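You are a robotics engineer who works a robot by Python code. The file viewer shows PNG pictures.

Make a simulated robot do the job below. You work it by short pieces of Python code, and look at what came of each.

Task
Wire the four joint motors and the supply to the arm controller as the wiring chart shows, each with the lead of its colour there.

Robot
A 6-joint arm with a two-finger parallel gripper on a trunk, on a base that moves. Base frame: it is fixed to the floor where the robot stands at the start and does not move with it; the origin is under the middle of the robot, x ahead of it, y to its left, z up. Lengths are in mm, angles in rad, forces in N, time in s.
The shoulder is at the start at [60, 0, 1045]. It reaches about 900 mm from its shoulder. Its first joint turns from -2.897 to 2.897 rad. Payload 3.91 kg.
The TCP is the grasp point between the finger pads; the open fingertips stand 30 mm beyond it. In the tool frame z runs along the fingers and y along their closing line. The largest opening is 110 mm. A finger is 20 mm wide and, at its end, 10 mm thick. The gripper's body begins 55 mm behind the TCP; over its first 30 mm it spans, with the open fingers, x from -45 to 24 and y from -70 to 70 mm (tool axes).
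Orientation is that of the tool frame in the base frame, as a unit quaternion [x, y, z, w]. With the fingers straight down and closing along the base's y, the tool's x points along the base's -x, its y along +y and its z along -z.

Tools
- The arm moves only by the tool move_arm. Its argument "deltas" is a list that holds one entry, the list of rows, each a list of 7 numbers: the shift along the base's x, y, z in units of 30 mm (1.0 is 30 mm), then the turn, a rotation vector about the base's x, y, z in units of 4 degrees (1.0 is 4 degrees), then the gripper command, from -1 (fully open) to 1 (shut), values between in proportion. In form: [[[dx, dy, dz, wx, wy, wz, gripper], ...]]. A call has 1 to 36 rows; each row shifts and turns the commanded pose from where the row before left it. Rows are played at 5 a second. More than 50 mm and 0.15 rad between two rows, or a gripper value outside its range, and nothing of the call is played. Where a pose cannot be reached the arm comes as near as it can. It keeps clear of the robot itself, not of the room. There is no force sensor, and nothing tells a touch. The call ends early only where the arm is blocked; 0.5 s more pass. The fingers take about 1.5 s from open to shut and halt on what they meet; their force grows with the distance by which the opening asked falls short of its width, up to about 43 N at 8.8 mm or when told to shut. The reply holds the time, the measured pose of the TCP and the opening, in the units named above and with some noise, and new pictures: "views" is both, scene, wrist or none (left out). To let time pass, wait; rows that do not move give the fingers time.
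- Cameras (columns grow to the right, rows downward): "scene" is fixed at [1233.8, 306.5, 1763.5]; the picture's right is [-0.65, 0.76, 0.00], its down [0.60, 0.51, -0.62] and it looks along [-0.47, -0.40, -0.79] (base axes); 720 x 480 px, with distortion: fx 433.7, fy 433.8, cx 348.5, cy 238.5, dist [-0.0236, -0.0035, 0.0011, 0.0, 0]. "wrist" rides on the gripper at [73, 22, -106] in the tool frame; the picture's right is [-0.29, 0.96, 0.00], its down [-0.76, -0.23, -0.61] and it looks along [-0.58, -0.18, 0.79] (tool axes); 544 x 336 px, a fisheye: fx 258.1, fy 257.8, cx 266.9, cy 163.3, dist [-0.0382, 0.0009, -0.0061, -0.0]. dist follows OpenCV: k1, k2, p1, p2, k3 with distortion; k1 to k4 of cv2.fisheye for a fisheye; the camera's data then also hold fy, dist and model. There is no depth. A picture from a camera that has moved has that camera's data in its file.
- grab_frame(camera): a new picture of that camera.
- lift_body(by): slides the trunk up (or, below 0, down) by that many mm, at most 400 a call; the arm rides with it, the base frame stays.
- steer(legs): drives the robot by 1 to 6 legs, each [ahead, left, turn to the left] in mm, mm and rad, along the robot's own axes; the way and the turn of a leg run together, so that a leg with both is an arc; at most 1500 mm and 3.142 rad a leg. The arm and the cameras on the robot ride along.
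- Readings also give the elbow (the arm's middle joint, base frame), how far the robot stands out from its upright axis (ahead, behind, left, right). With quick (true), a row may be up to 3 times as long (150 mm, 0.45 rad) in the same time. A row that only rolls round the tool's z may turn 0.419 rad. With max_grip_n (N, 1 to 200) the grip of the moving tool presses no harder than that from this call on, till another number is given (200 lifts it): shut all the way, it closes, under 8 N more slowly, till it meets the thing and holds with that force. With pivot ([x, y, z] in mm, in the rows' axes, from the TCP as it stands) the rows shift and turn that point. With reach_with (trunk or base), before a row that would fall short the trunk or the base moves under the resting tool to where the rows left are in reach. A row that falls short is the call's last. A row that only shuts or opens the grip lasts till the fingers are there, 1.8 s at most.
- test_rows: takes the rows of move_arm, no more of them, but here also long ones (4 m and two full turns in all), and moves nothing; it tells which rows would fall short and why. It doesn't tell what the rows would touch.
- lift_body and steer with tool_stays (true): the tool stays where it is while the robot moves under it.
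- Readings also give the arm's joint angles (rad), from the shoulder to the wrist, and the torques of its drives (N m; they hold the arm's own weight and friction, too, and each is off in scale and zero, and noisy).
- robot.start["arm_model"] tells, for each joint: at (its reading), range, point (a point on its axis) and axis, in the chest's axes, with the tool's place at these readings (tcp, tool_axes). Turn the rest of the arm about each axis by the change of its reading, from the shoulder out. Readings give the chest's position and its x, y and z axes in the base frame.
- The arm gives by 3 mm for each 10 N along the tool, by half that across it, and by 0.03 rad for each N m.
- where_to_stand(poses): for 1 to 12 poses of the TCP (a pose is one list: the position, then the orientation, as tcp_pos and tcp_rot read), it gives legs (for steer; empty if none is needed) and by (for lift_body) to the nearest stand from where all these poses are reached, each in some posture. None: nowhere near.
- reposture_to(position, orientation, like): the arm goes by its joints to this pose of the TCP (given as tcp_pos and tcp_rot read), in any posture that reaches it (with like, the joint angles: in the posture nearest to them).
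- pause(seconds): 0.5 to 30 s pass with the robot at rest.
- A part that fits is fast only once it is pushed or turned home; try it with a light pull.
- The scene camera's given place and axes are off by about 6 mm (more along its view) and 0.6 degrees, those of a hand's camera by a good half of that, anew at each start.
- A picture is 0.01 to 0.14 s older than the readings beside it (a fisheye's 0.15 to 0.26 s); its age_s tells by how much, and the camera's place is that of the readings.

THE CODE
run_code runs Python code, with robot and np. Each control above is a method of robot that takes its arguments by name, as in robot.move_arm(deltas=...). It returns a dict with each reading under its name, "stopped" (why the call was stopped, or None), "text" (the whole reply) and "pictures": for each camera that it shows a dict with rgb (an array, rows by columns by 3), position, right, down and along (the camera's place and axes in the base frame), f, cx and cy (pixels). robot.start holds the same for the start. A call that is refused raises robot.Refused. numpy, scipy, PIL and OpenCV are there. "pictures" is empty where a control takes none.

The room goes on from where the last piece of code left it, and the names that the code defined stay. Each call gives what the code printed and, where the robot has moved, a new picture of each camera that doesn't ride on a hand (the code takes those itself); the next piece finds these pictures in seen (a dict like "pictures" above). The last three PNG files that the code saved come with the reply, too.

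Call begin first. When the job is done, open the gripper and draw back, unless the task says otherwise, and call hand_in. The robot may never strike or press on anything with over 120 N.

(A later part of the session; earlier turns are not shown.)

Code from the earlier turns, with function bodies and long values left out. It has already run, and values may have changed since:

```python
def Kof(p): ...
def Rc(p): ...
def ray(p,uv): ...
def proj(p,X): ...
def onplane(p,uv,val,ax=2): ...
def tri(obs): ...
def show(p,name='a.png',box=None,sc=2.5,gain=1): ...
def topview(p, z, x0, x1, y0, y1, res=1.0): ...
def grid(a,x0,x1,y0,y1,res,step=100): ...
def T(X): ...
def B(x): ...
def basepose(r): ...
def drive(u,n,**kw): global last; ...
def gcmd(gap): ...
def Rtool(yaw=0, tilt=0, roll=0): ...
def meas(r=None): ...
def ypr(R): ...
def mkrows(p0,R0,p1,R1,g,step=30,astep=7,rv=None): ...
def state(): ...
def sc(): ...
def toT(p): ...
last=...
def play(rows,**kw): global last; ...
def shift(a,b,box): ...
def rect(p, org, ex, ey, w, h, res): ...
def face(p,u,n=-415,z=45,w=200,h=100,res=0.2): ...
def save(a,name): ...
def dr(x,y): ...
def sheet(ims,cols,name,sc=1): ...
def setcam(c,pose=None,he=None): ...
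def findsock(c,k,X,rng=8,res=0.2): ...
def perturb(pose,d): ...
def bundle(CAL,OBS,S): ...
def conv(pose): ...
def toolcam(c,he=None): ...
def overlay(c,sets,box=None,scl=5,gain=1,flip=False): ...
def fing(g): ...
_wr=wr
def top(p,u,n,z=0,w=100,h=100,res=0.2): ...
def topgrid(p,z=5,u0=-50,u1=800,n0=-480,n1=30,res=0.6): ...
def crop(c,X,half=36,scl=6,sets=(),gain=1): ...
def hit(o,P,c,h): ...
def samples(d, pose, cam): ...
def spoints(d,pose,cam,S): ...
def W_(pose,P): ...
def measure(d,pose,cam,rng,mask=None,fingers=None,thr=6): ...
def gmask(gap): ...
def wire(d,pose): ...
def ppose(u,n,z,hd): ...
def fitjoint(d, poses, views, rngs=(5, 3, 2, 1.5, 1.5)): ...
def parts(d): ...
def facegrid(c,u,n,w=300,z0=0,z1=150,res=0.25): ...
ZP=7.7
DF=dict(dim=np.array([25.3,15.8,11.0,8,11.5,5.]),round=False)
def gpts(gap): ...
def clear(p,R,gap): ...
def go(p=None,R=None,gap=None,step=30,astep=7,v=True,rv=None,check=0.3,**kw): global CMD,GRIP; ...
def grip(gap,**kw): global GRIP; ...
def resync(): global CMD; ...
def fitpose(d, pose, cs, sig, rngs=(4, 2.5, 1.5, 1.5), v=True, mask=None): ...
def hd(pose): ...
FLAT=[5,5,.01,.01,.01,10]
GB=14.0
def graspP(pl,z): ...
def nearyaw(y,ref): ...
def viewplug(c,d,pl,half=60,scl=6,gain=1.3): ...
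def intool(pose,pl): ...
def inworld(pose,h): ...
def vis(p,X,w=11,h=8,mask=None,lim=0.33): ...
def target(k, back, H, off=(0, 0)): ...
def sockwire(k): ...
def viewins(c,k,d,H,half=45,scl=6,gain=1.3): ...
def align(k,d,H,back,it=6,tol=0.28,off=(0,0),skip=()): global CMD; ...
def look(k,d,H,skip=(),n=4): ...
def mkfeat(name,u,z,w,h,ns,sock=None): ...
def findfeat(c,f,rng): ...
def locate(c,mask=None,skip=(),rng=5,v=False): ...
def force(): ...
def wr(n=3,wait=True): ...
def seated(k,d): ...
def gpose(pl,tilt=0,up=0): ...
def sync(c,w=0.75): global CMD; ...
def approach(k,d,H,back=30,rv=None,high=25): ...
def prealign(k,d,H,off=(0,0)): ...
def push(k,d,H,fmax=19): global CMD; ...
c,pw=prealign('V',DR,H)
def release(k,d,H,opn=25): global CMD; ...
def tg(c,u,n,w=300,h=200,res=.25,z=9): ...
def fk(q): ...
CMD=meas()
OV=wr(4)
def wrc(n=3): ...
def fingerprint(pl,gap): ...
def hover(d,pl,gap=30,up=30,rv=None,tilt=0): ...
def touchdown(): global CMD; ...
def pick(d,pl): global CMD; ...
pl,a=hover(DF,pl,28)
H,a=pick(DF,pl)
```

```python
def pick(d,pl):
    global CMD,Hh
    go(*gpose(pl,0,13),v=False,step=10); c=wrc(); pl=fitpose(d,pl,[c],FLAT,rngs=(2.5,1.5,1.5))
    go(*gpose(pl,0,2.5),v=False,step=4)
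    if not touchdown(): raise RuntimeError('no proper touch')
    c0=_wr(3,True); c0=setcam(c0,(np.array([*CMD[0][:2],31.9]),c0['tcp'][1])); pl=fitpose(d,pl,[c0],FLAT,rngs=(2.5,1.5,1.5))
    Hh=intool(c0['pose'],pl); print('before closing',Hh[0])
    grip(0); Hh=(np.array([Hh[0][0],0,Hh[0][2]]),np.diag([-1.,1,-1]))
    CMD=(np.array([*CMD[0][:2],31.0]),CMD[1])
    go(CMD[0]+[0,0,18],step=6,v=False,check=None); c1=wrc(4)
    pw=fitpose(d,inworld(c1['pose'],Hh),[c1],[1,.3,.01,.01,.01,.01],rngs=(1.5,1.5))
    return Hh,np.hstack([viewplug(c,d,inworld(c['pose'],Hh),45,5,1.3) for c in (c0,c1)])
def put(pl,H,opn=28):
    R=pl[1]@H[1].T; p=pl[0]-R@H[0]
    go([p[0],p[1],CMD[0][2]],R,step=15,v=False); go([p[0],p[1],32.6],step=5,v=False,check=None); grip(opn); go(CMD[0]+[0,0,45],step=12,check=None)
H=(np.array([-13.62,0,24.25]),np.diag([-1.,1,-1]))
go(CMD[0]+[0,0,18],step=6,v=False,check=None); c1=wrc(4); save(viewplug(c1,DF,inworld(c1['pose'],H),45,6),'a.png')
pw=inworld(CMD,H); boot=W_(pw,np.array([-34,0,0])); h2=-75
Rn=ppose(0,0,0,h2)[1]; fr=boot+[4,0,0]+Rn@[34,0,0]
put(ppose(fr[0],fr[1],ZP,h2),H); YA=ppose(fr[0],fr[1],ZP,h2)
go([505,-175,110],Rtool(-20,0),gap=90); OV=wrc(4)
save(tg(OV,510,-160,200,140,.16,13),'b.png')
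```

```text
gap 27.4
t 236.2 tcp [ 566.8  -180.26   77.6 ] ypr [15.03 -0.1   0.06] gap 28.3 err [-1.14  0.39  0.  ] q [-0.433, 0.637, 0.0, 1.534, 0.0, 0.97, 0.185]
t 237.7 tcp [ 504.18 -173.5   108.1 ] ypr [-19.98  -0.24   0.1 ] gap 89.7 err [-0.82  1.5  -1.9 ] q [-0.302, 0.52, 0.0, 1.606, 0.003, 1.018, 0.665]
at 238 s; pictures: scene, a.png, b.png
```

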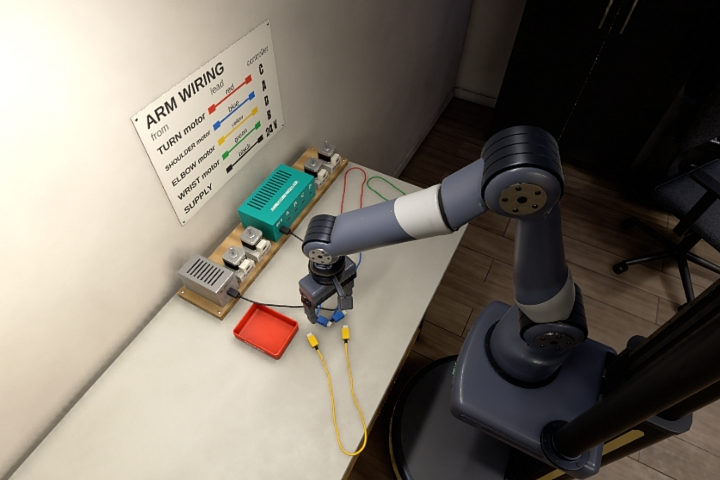

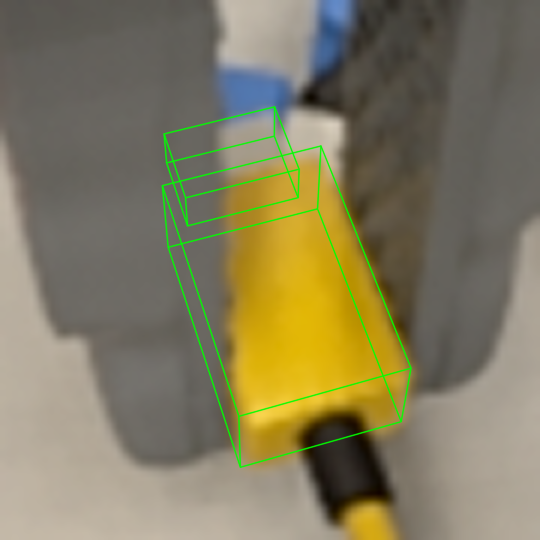

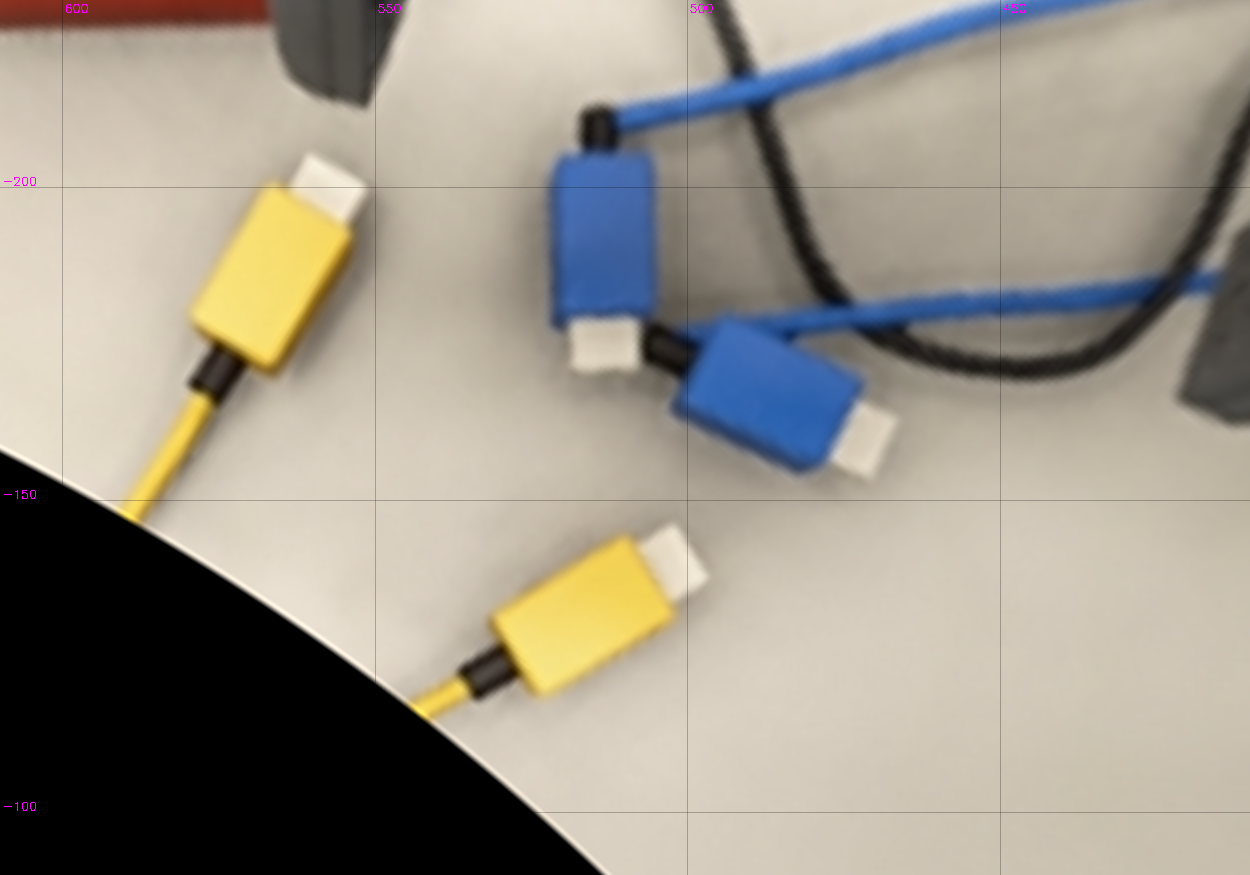

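```python
pl=fitpose(DF,ppose(513.5,-179.1,ZP,91),[OV],FLAT,rngs=(2,1.5)); print(pl[0],hd(pl))
go([505,-190,130],Rtool(80,0),gap=24,v=False)
pl,a=hover(DF,pl,24); save(a,'a.png')
```

```text
fit [-1.17  0.85 -0.    0.   -0.   -0.18] med 0.14 48
[ 512.67 -180.28    7.7 ] 90.81567090858435
fit [ 0.77 -0.63  0.    0.    0.    0.25] med 0.09 47
plug [ 513.29 -179.51    7.7 ] 91.06819718994267 q [-0.309, 0.644, 0.0, 1.576, -0.003, 0.916, -2.831] read-cmd [0.4  1.45 0.6 ]
at 247 s; pictures: scene, a.png
```

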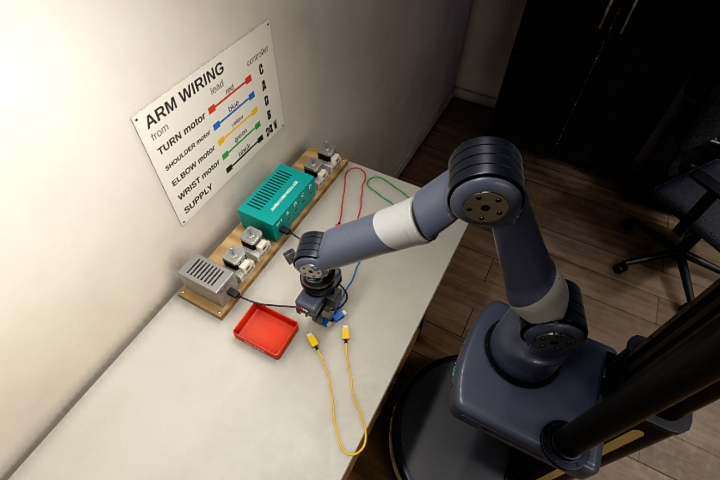

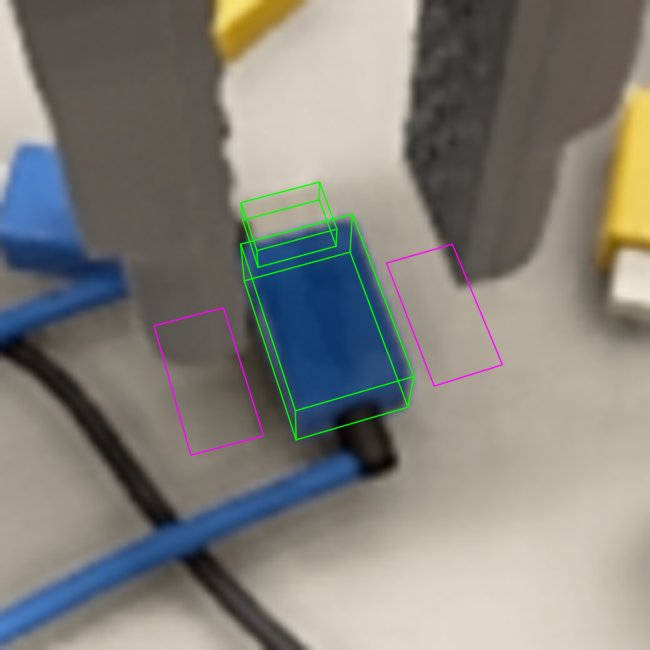

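```python
H,a=pick(DF,pl); save(a,'a.png'); print(H[0],last['joint torques'])
go(CMD[0]+[0,0,15],v=False,step=8)
pw=inworld(CMD,H); boot=W_(pw,np.array([-34,0,0]))
for h2 in (70,45,20):
    Rn=ppose(0,0,0,h2)[1]; R=Rn@H[1].T; go(boot+[-5,0,0]+Rn@[34,0,0]-R@H[0],R,v=False,step=10)
state(); c=wrc(); show(c['rgb'][::-1,::-1],'b.png',sc=2.2)
```

```text
fit [ 0.27 -0.21  0.    0.    0.   -0.51] med 0.13 45
touch at 32.1 read 31.5 dt 1.21
fit [-0.74  0.75  0.    0.    0.    0.16] med 0.12 44
before closing [-13.32   0.78  24.16]
gap 14.7
fit [ 0.25  0.    0.   -0.    0.    0.  ] med 0.12 6
[-13.32   0.    24.16] [-0.35, -15.31, 0.3, -4.99, 0.01, -0.02, 0.03]
t 258.1 tcp [ 529.96 -206.47   63.8 ] ypr [109.95  -0.25   0.05] gap 14.7 err [ 1.7   0.36 -0.2 ] q [-0.333, 0.682, 0.0, 1.506, -0.007, 0.951, -1.566]
at 259 s; pictures: scene, a.png, b.png
```

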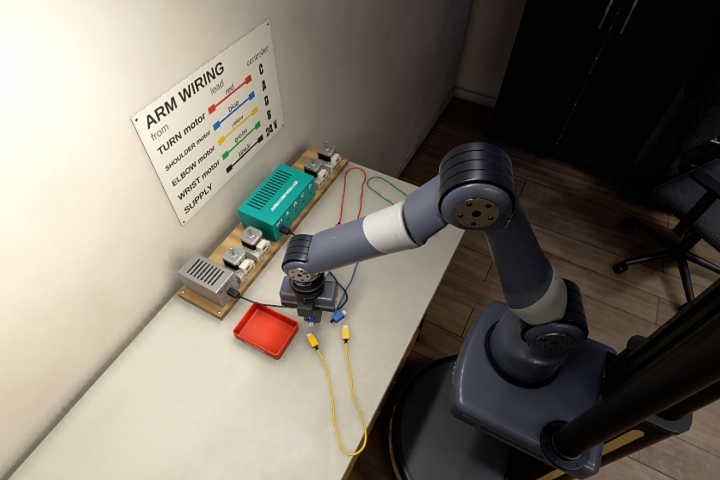

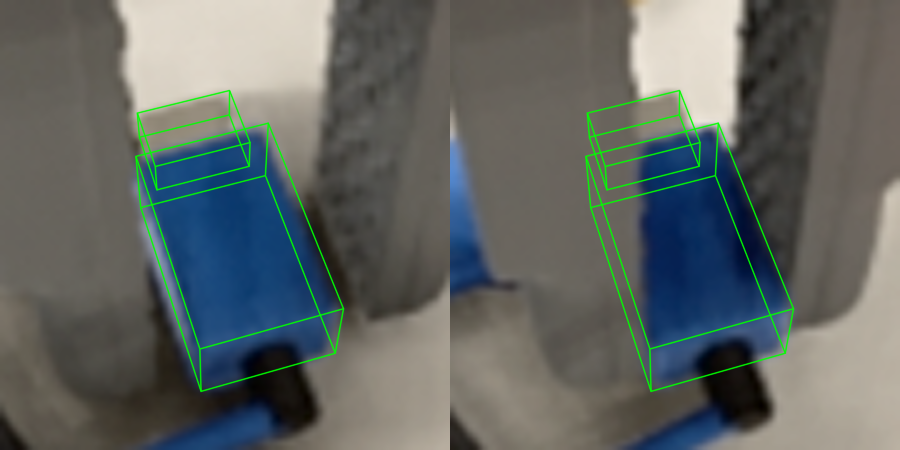

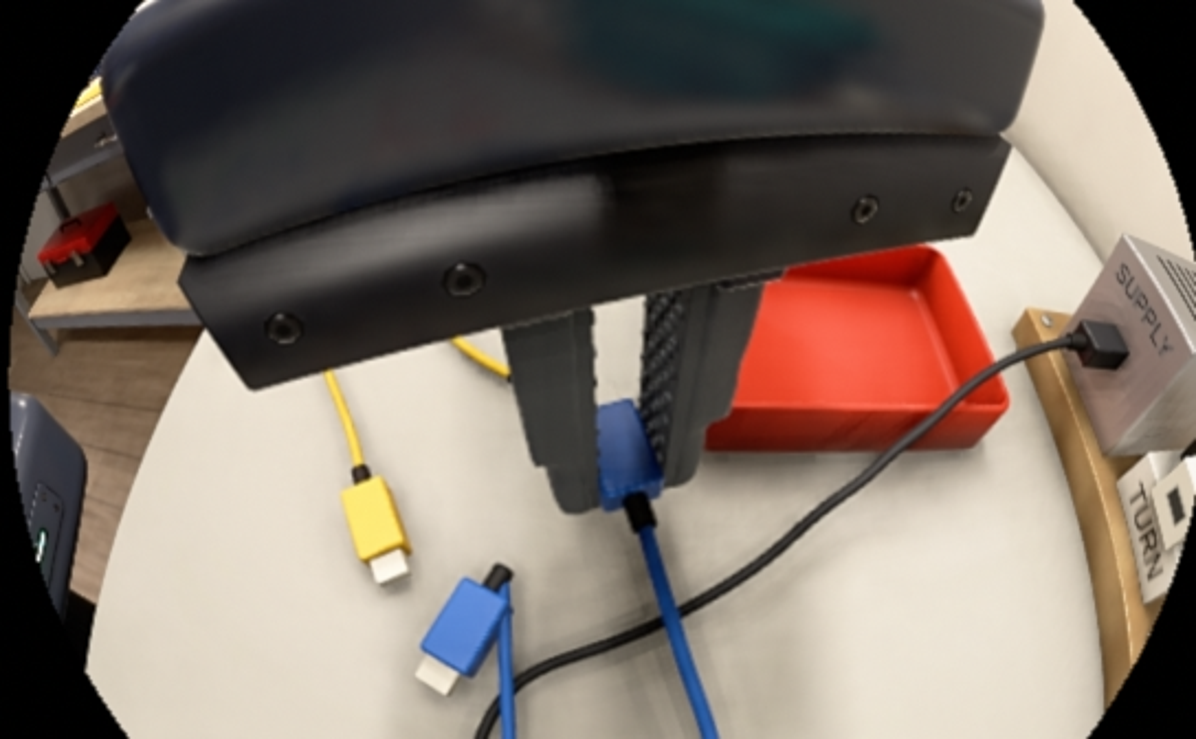

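```python
def carry(u,n,z,h,H,**kw):
    pl=ppose(u,n,z,h); R=pl[1]@H[1].T; go(pl[0]-R@H[0],R,v=False,step=kw.pop('step',15),astep=kw.pop('astep',5),**kw)
carry(520,-260,85,-5,H); carry(450,-345,115,-45,H); carry(340,-370,115,-85,H)
c=approach('A',DF,H); show(c['rgb'][::-1,::-1],'b.png',sc=2.2)
c,pw=prealign('A',DF,H); save(viewins(c,'A',DF,H,45,6),'a.png')
```

```text
front [ 0.01 29.15 -0.6 ] ypr [ 0.22 -0.09 -0.03] lag [-0.05 -0.89 -0.58] gap 14.7 tq [-0.3, -21.1, 0.28, -6.77, 0.02, 0.06, 0.01] 9/9
front [ 0.39 12.71 -0.21] ypr [ 0.22 -0.16 -0.05] lag [ 0.32  0.14 -0.18] gap 14.7 tq [-0.31, -21.79, 0.36, -6.75, 0.03, 0.04, 0.01] 9/10
front [-0.23 11.32 -0.17] ypr [ 0.22 -0.16 -0.05] lag [-0.25  0.6   0.04] gap 14.7 tq [-0.39, -22.22, 0.27, -6.88, 0.03, 0.05, 0.01] 10/10
front [ 0.16 10.41 -0.04] ypr [ 0.22 -0.17 -0.04] lag [ 0.39 -0.18  0.13] gap 14.7 tq [-0.24, -22.07, 0.29, -6.83, 0.03, 0.04, 0.01] 10/10
tip error [ 0.19  2.41 -0.06]
at 271 s; pictures: scene, b.png, a.png
```

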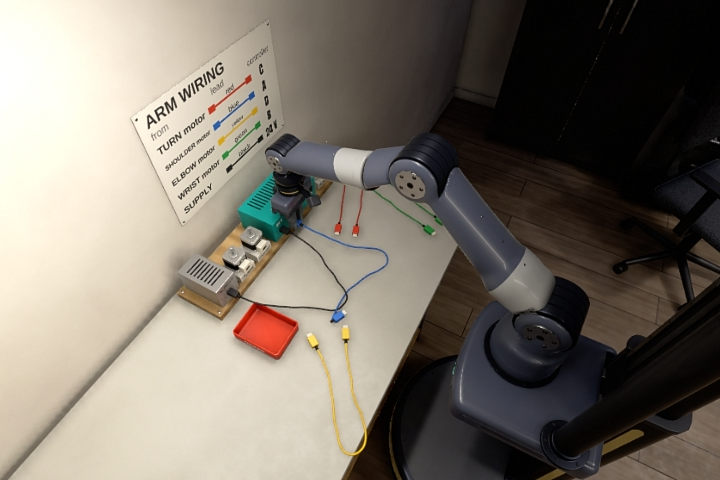

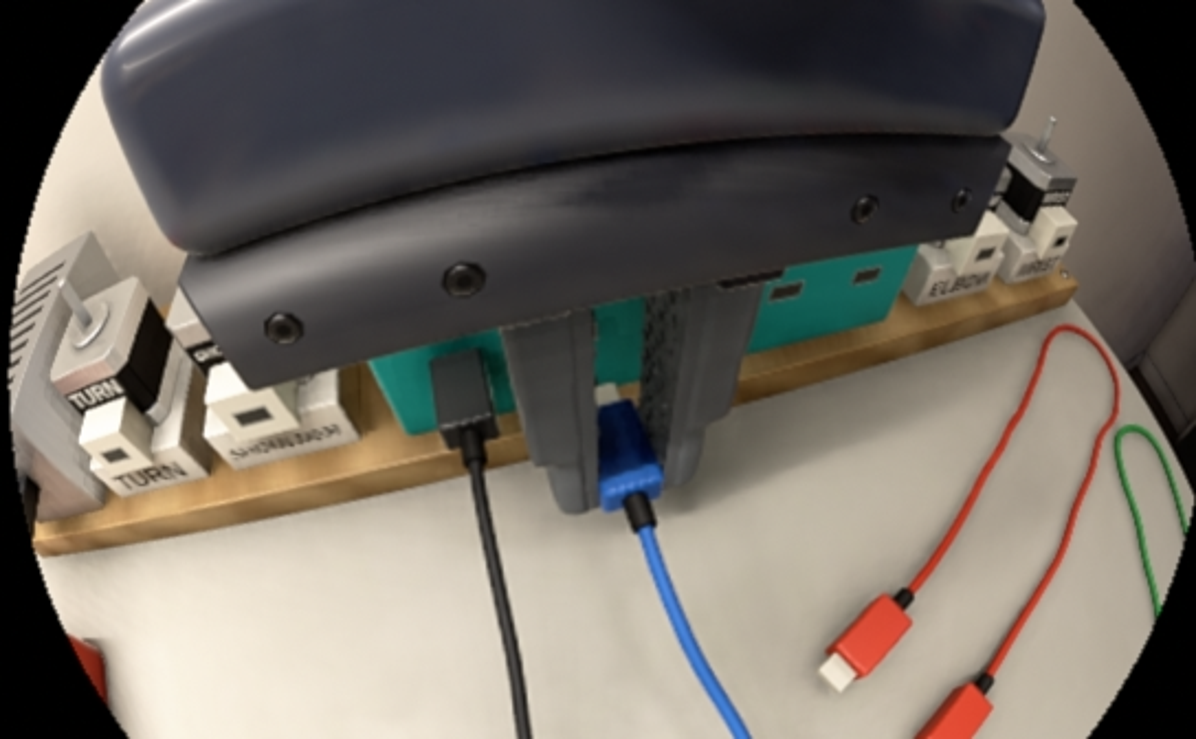

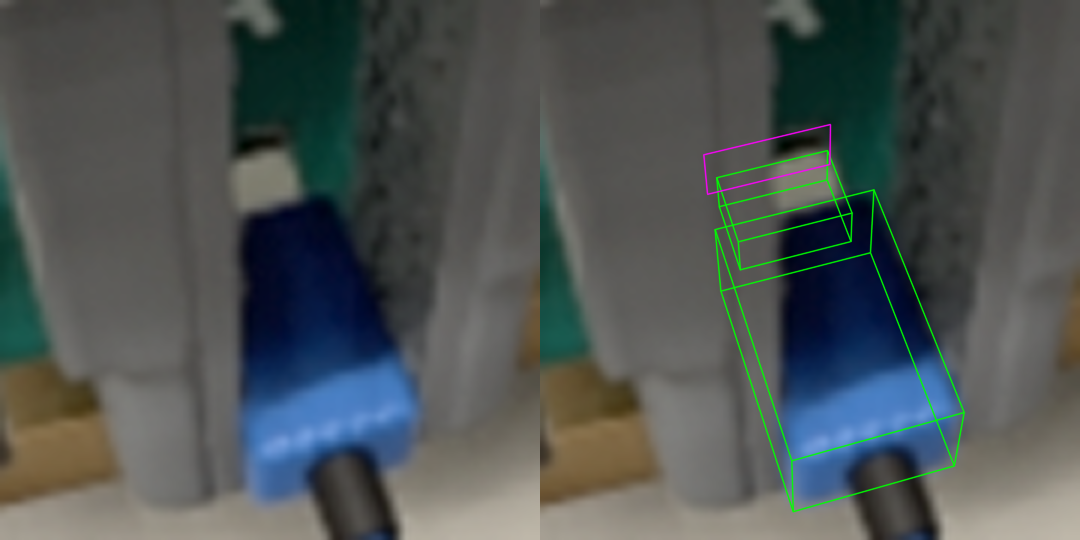

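```python
c,ok=push('A',DF,H); print(ok); save(viewins(c,'A',DF,H,45,6),'a.png')
```

```text
front [-0.26  8.23  0.42] ypr [ 0.19 -0.14 -0.01] lag [-0.4  -0.16  0.45] gap 14.7 tq [-0.76, -21.71, 0.25, -6.83, 0.19, -0.25, 0.0] 10/11
   F 1.1
front [-0.12  7.04  0.48] ypr [ 0.23 -0.37 -0.06] lag [-0.29  0.55  0.57] gap 14.7 tq [-0.47, -22.14, 0.28, -7.67, 0.08, -0.7, 0.01] 11/11
   F 3.0
front [-0.11  6.68  0.5 ] ypr [ 0.23 -0.54 -0.07] lag [-0.28  2.12  0.63] gap 14.7 tq [-0.6, -22.39, 0.34, -8.59, 0.12, -1.3, 0.01] 11/11
   F 5.6
front [0.04 5.2  0.47] ypr [ 0.23 -0.55 -0.07] lag [-0.13  2.63  0.6 ] gap 14.7 tq [-0.74, -22.07, 0.37, -9.11, 0.16, -2.01, 0.01] 12/12
   F 8.7
front [0.06 4.27 0.46] ypr [ 0.22 -0.77 -0.05] lag [-0.1   3.61  0.64] gap 14.7 tq [-0.99, -21.82, 0.38, -9.86, 0.28, -2.74, 0.01] 13/14
   F 11.9
front [0.04 1.54 0.47] ypr [ 0.24 -0.68 -0.08] lag [-0.14  2.92  0.63] gap 14.7 tq [-0.26, -21.62, 0.29, -9.14, 0.04, -2.12, 0.02] 12/14
   F 9.2
front [0.09 0.37 0.48] ypr [ 0.18 -0.74 -0.05] lag [-0.07  3.72  0.65] gap 14.7 tq [-0.94, -22.11, 0.23, -9.65, 0.23, -2.62, -0.02] 12/14
   F 11.3
front [0.07 0.32 0.48] ypr [ 0.12 -1.19 -0.07] lag [-0.08  5.48  0.75] gap 14.7 tq [-1.36, -22.83, 0.34, -11.66, 0.31, -4.11, -0.04] 12/14
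   F 17.8
front [0.07 0.3  0.51] ypr [ 0.14 -1.36 -0.12] lag [-0.1   6.88  0.82] gap 14.7 tq [-1.1, -23.38, 0.34, -12.87, 0.28, -5.04, -0.04] 12/14
   F 21.8
True
at 279 s; pictures: scene, a.png
```

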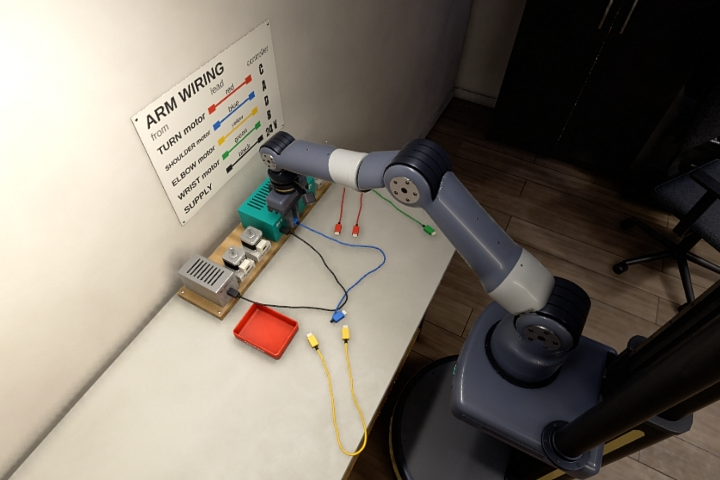

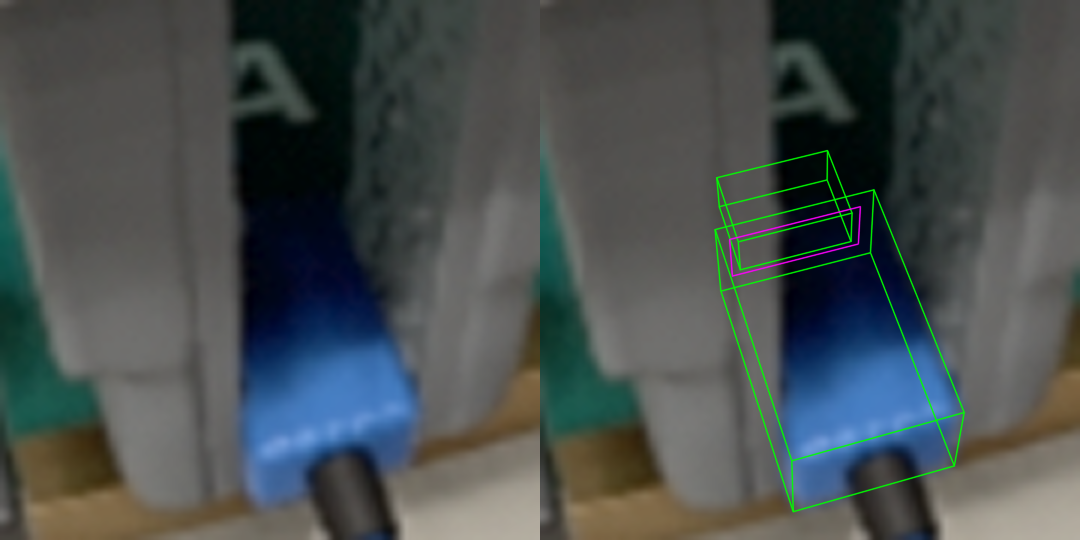

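```python
save(release('A',DF,H),'a.png')
go([350,-330,140],v=False); go([480,-175,110],Rtool(-20,0),gap=100); OV=wrc(4)
save(tg(OV,480,-160,200,140,.16,13),'b.png')
```

```text
front [0.11 0.33 0.46] ypr [ 0.19 -0.38 -0.09] lag [-0.06  0.52  0.55] gap 14.7 tq [0.04, -21.15, 0.29, -7.89, -0.12, -0.96, -0.01] 12/14
   F 4.2
front [0.11 0.33 0.44] ypr [ 0.23 -0.22 -0.13] lag [-0.09 -0.32  0.49] gap 14.7 tq [0.69, -21.26, 0.28, -6.84, -0.34, -0.46, -0.01] 12/14
   F 2.0
front [0.11 0.35 0.44] ypr [ 0.21  0.06 -0.12] lag [-0.07 -1.07  0.43] gap 14.7 tq [0.71, -21.45, 0.35, -5.67, -0.41, 0.45, 0.0] 13/14
   F -1.9
front [0.1  0.31 0.46] ypr [ 0.22 -0.91 -0.15] lag [-0.11  3.97  0.67] gap 14.7 tq [0.42, -22.22, 0.3, -9.85, -0.26, -3.04, 0.01] 12/14
   F 13.2
front [0.11 0.33 0.45] ypr [ 0.23 -0.34 -0.12] lag [-0.08  0.75  0.53] gap 14.7 tq [0.45, -21.0, 0.31, -7.76, -0.25, -1.02, 0.01] 12/14
   F 4.4
gap 24.3
under pull 0.35
fit [-0.48  0.5  -0.   -0.    0.    1.37] med 0.07 23
t 290.5 tcp [ 480.46 -174.13  111.1 ] ypr [-19.91  -0.06   0.25] gap 100.5 err [0.46 0.87 1.1 ] q [-0.25, 0.503, 0.0, 1.627, -0.002, 1.011, 0.614]
at 291 s; pictures: scene, a.png, b.png
```

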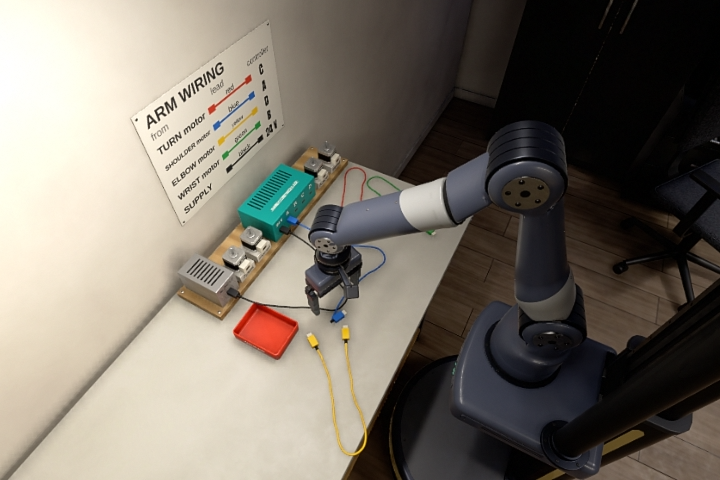

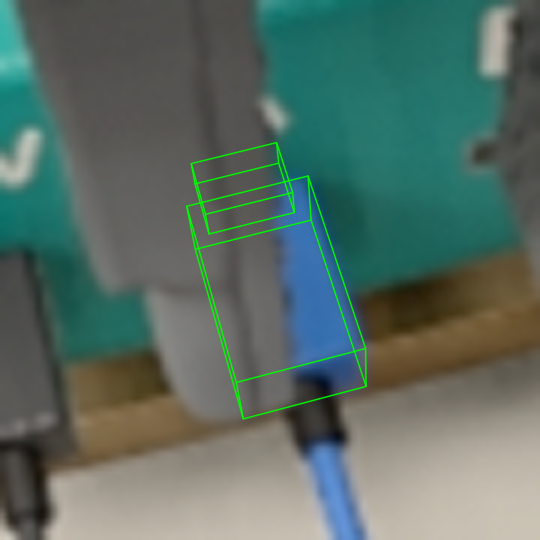

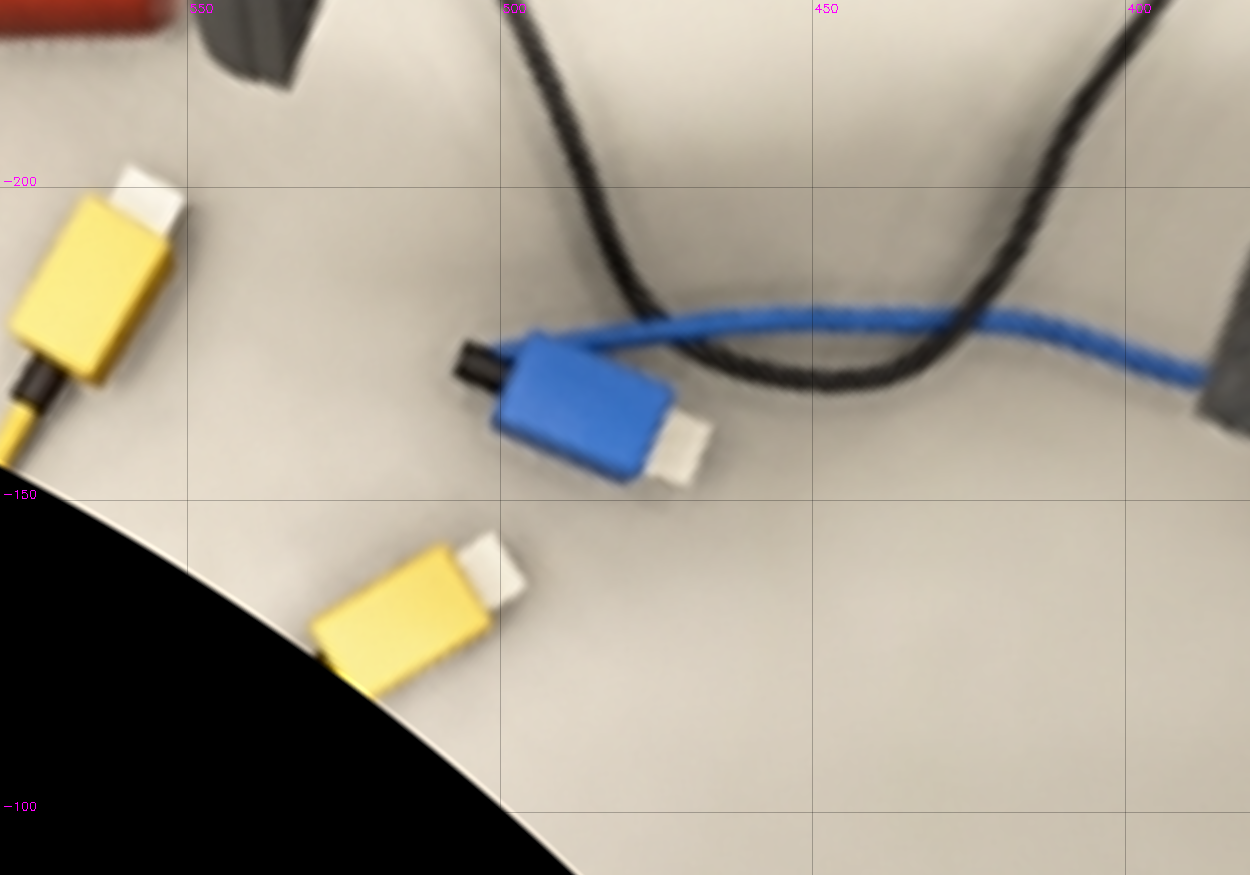

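```python
pl=fitpose(DF,ppose(475,-160.4,ZP,158),[OV],FLAT,rngs=(2,1.5)); print(pl[0],hd(pl))
def rpose(pl,z,back=11):
    P=W_(pl,np.array([-back,0,0])); return np.array([P[0],P[1],z]),Rtool(hd(pl)-90)
go(*rpose(pl,100),gap=26,v=False); go(*rpose(pl,58),step=15); c=wrc(); 
pl=fitpose(DF,pl,[c],FLAT); print(pl[0],hd(pl)); pf=fitpose(DF,pl,[c],[2,2,.5,10,10,5],rngs=(2,1.5))
save(crop(c,W_(pl,np.array([-12,0,0])),65,6,[(c,wire(DF,pl),(0,255,0))],1.3),'a.png')
```

```text
fit [ 0.33  0.59  0.    0.    0.   -0.7 ] med 0.14 55
[ 474.47 -160.83    7.7 ] 157.29922390247822
t 295.0 tcp [ 485.32 -164.41   57.8 ] ypr [67.23 -0.13 -0.1 ] gap 26.0 err [ 0.7   0.66 -0.2 ] q [-0.264, 0.586, 0.0, 1.7, -0.002, 0.859, -0.894]
fit [-1.57  0.17 -0.    0.   -0.   -1.27] med 0.1 46
[ 475.85 -161.59    7.7 ] 156.0295083130171
fit [-0.19  0.07 -0.05  1.52 -1.33  0.26] med 0.1 45
at 296 s; pictures: scene, a.png
```

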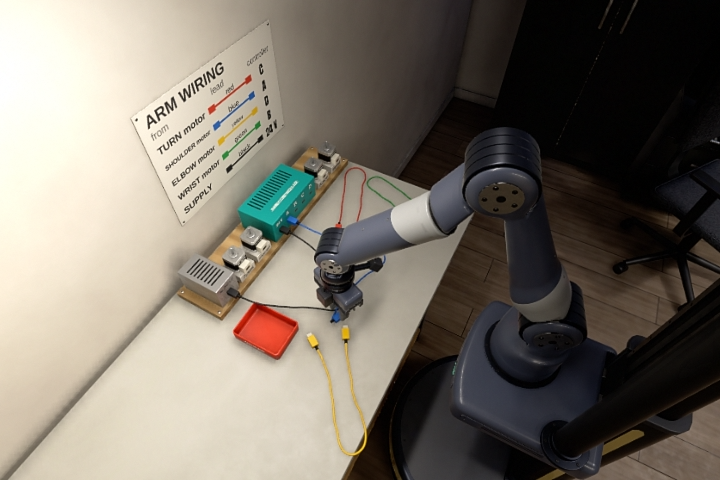

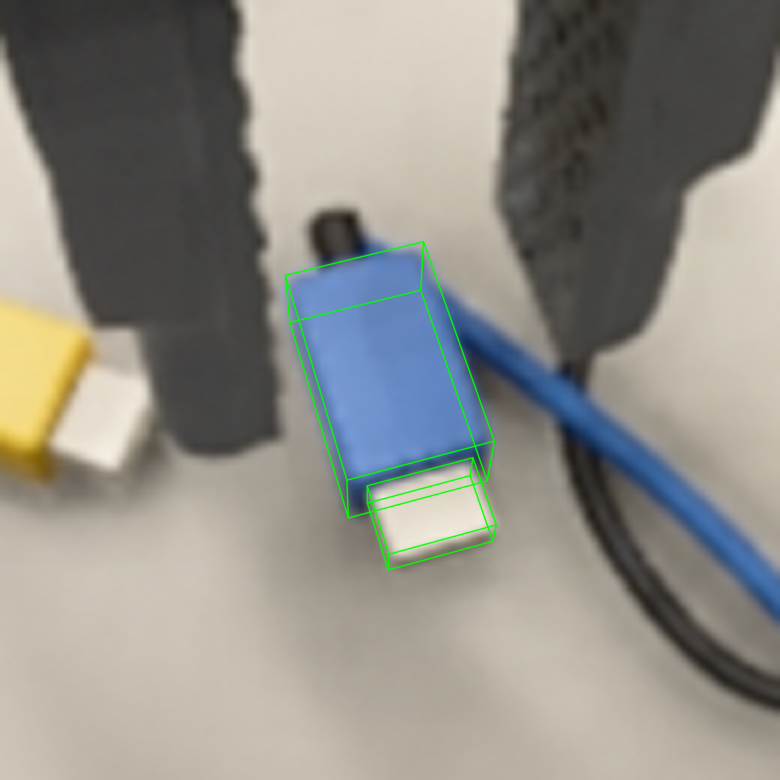

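```python
go(*rpose(pl,48,9.5),gap=22,step=8); c=wrc(); pl=fitpose(DF,pl,[c],FLAT,rngs=(2,1.5))
for z in (43,41,40,39):
    go(*rpose(pl,z,9.5),v=False,step=3); print(z,meas()[0],last['joint torques'])
c0=wrc(); grip(0,max_grip_n=15); c1=wrc(); print(last['joint torques'])
H2=intool(CMD,pl)
go(CMD[0]+[0,0,18],step=4); c2=wrc()
sheet([viewplug(c,DF,inworld(c['pose'],H2),45,5,1.3) for c in (c0,c1,c2)],3,'a.png')
```

```text
t 296.4 tcp [ 483.27 -166.44   48.  ] ypr [66.31 -0.25 -0.2 ] gap 21.8 err [-1.27 -0.99  0.  ] q [-0.264, 0.609, 0.0, 1.703, -0.002, 0.833, -0.876]
fit [0.26 0.15 0.   0.   0.   0.28] med 0.18 29
43 [ 483.51 -166.28   42.9 ] [-0.03, -14.44, 0.34, -4.91, 0.03, 0.04, -0.03]
41 [ 484.53 -165.27   42.  ] [-0.48, -14.36, 0.25, -4.44, 0.02, 0.0, 0.02]
40 [ 484.78 -166.04   40.4 ] [-0.54, -14.14, 0.35, -4.42, 0.01, -0.03, 0.04]
39 [ 484.53 -164.76   39.9 ] [-0.74, -14.16, 0.3, -4.09, -0.04, 0.02, 0.05]
gap 15.6
[-0.37, -13.5, 0.27, -4.3, 0.05, 0.08, 0.02]
t 303.1 tcp [ 485.05 -164.25   56.5 ] ypr [66.31  0.15  0.33] gap 15.6 err [ 0.79  1.18 -0.5 ] q [-0.265, 0.586, 0.0, 1.707, -0.003, 0.845, -0.874]
at 304 s; pictures: scene, a.png
```

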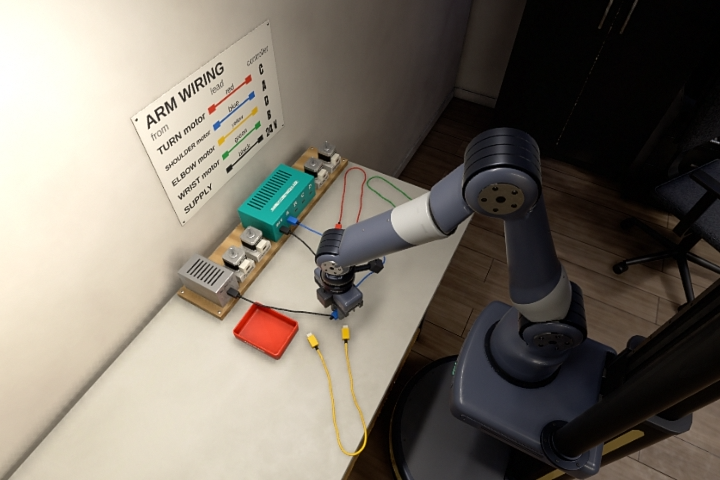

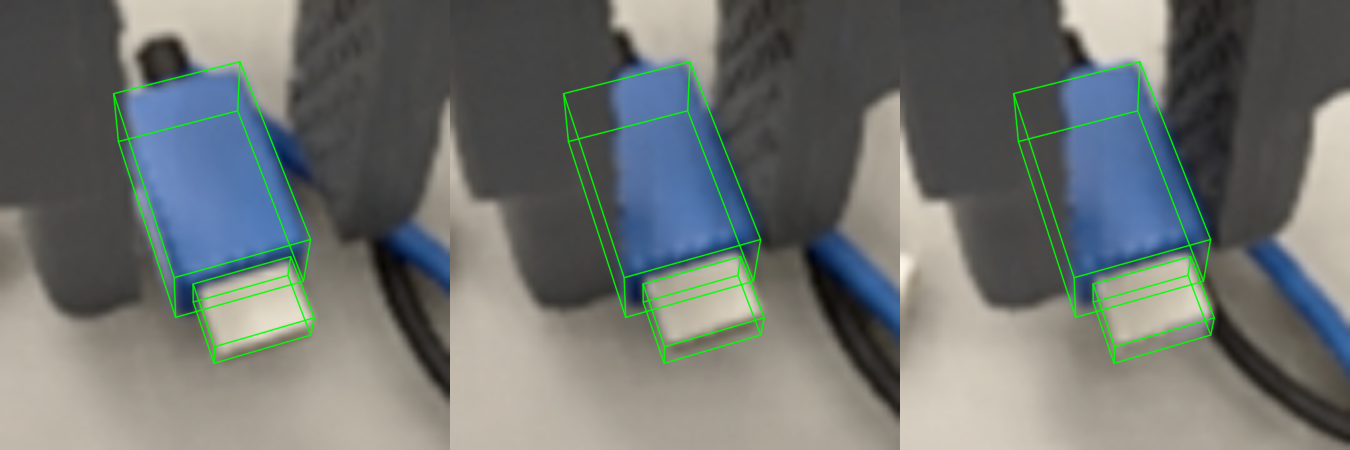

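```python
pw=inworld(CMD,H2); boot=W_(pw,np.array([-34,0,0])); print(boot,hd(pw))
for i,h2 in enumerate((130,100,70,40,10,-22)):
    Rn=ppose(0,0,0,h2)[1]; R=Rn@H2[1].T; go(boot+np.array([-4,-6,0])*(i+1)/6+Rn@[34,0,0]-R@H2[0],R,v=False,step=10,astep=5)
state(); go([*CMD[0][:2],39.8],step=4); c0=wrc(); grip(26); go(CMD[0]+[0,0,40],step=10)
go([500,-190,110],Rtool(0,0),gap=100,max_grip_n=200); OV=wrc(4)
save(tg(OV,500,-180,200,140,.16,13),'b.png')
```

```text
[ 506.69 -175.28   25.7 ] 156.3116638489993
t 313.7 tcp [ 525.71 -190.9    57.3 ] ypr [-112.19    0.24    0.09] gap 15.6 err [ 0.31 -0.44  0.3 ] q [-0.339, 0.661, 0.0, 1.569, -0.003, 0.913, 2.313]
t 315.1 tcp [ 525.34 -191.23   40.  ] ypr [-112.07    0.23   -0.02] gap 15.6 err [-0.07 -0.78  0.2 ] q [-0.337, 0.695, 0.0, 1.58, -0.003, 0.869, 2.311]
gap 26.0
t 317.7 tcp [ 525.44 -189.72   80.3 ] ypr [-111.96   -0.02   -0.23] gap 26.0 err [0.04 0.73 0.5 ] q [-0.337, 0.614, 0.0, 1.562, -0.002, 0.96, 2.311]
t 321.4 tcp [ 499.13 -191.04  111.5 ] ypr [ 0.14 -0.11  0.23] gap 99.9 err [-0.87 -1.04  1.5 ] q [-0.281, 0.548, 0.0, 1.555, -0.002, 1.038, 0.295]
at 322 s; pictures: scene, b.png
```

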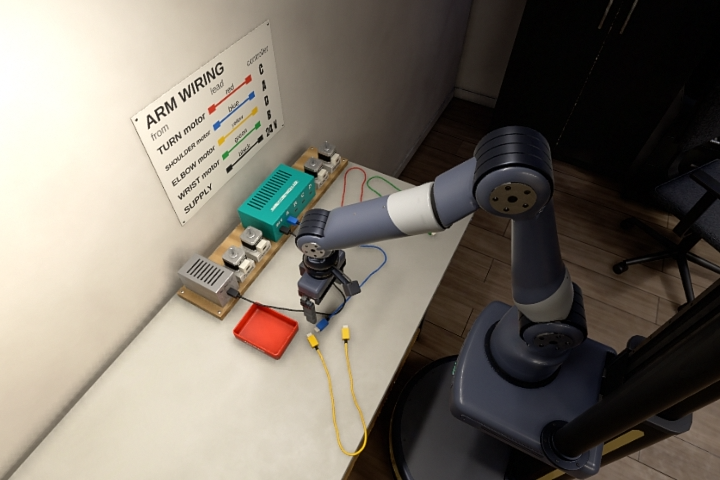

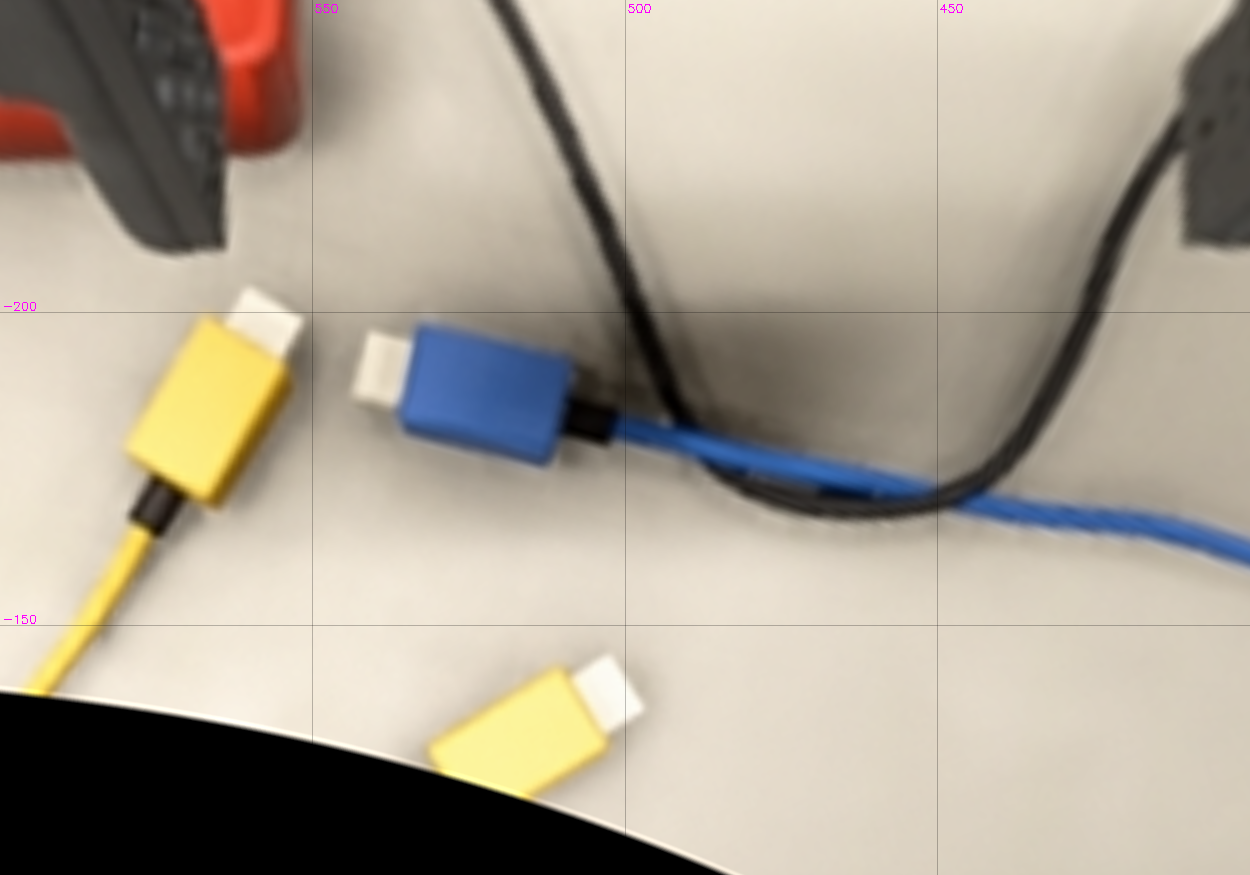

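```python
pl=fitpose(DF,ppose(534.4,-190,ZP,-12),[OV],FLAT,rngs=(2,1.5)); print(pl[0],hd(pl))
pl,a=hover(DF,pl,26); save(a,'c.png')
H,a=pick(DF,pl); H=(H[0]+[-0.3,0,0.45],H[1]); print(H[0])
carry(530,-200,50,-20,H); carry(490,-280,65,-55,H); carry(440,-350,70,-85,H); print(last['joint torques'])
c=approach('SHOULDER',DF,H,high=15); show(c['rgb'][::-1,::-1],'b.png',sc=2.2)
c,pw=prealign('SHOULDER',DF,H); save(np.vstack([a,viewins(c,'SHOULDER',DF,H,45,5)]),'a.png')
```

```text
fit [ 0.55 -1.05  0.   -0.    0.   -1.33] med 0.1 54
[ 534.72 -191.14    7.7 ] -13.32921708658325
fit [ 0.88 -1.32 -0.   -0.   -0.   -0.88] med 0.12 57
plug [ 535.27 -192.62    7.7 ] -14.207805949521353 q [-0.328, 0.637, 0.0, 1.583, -0.002, 0.925, -0.995] read-cmd [-1.28  1.6   0.1 ]
fit [ 0.25  0.68 -0.   -0.   -0.    0.32] med 0.14 45
touch at 31.099999999999994 read 31.899999999999977 dt 1.02
fit [-0.12  0.36 -0.   -0.    0.    0.27] med 0.16 41
before closing [-13.88   0.44  24.2 ]
gap 14.4
fit [-0.31  0.   -0.   -0.   -0.    0.  ] med 0.13 6
[-14.18   0.    24.65]
[-0.71, -20.28, 0.38, -6.39, -0.06, -0.03, 0.0]
front [-1.27 30.26  0.37] ypr [ 0.08 -0.4   0.16] lag [-1.22  0.09  0.47] gap 14.4 tq [-0.31, -21.32, 0.36, -6.8, 0.03, 0.07, 0.01] 8/8
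front [-1.03 13.11 -0.5 ] ypr [ 0.09 -0.36  0.17] lag [-0.97  0.46 -0.42] gap 14.4 tq [-0.39, -21.76, 0.35, -6.7, 0.03, 0.03, 0.0] 10/10
front [ 0.3  10.69 -0.02] ypr [ 0.08 -0.36  0.18] lag [ 0.41 -0.07 -0.01] gap 14.4 tq [-0.37, -22.16, 0.37, -6.8, 0.04, 0.06, 0.01] 10/10
tip error [ 0.31  2.69 -0.07]
at 344 s; pictures: scene, c.png, b.png, a.png
```

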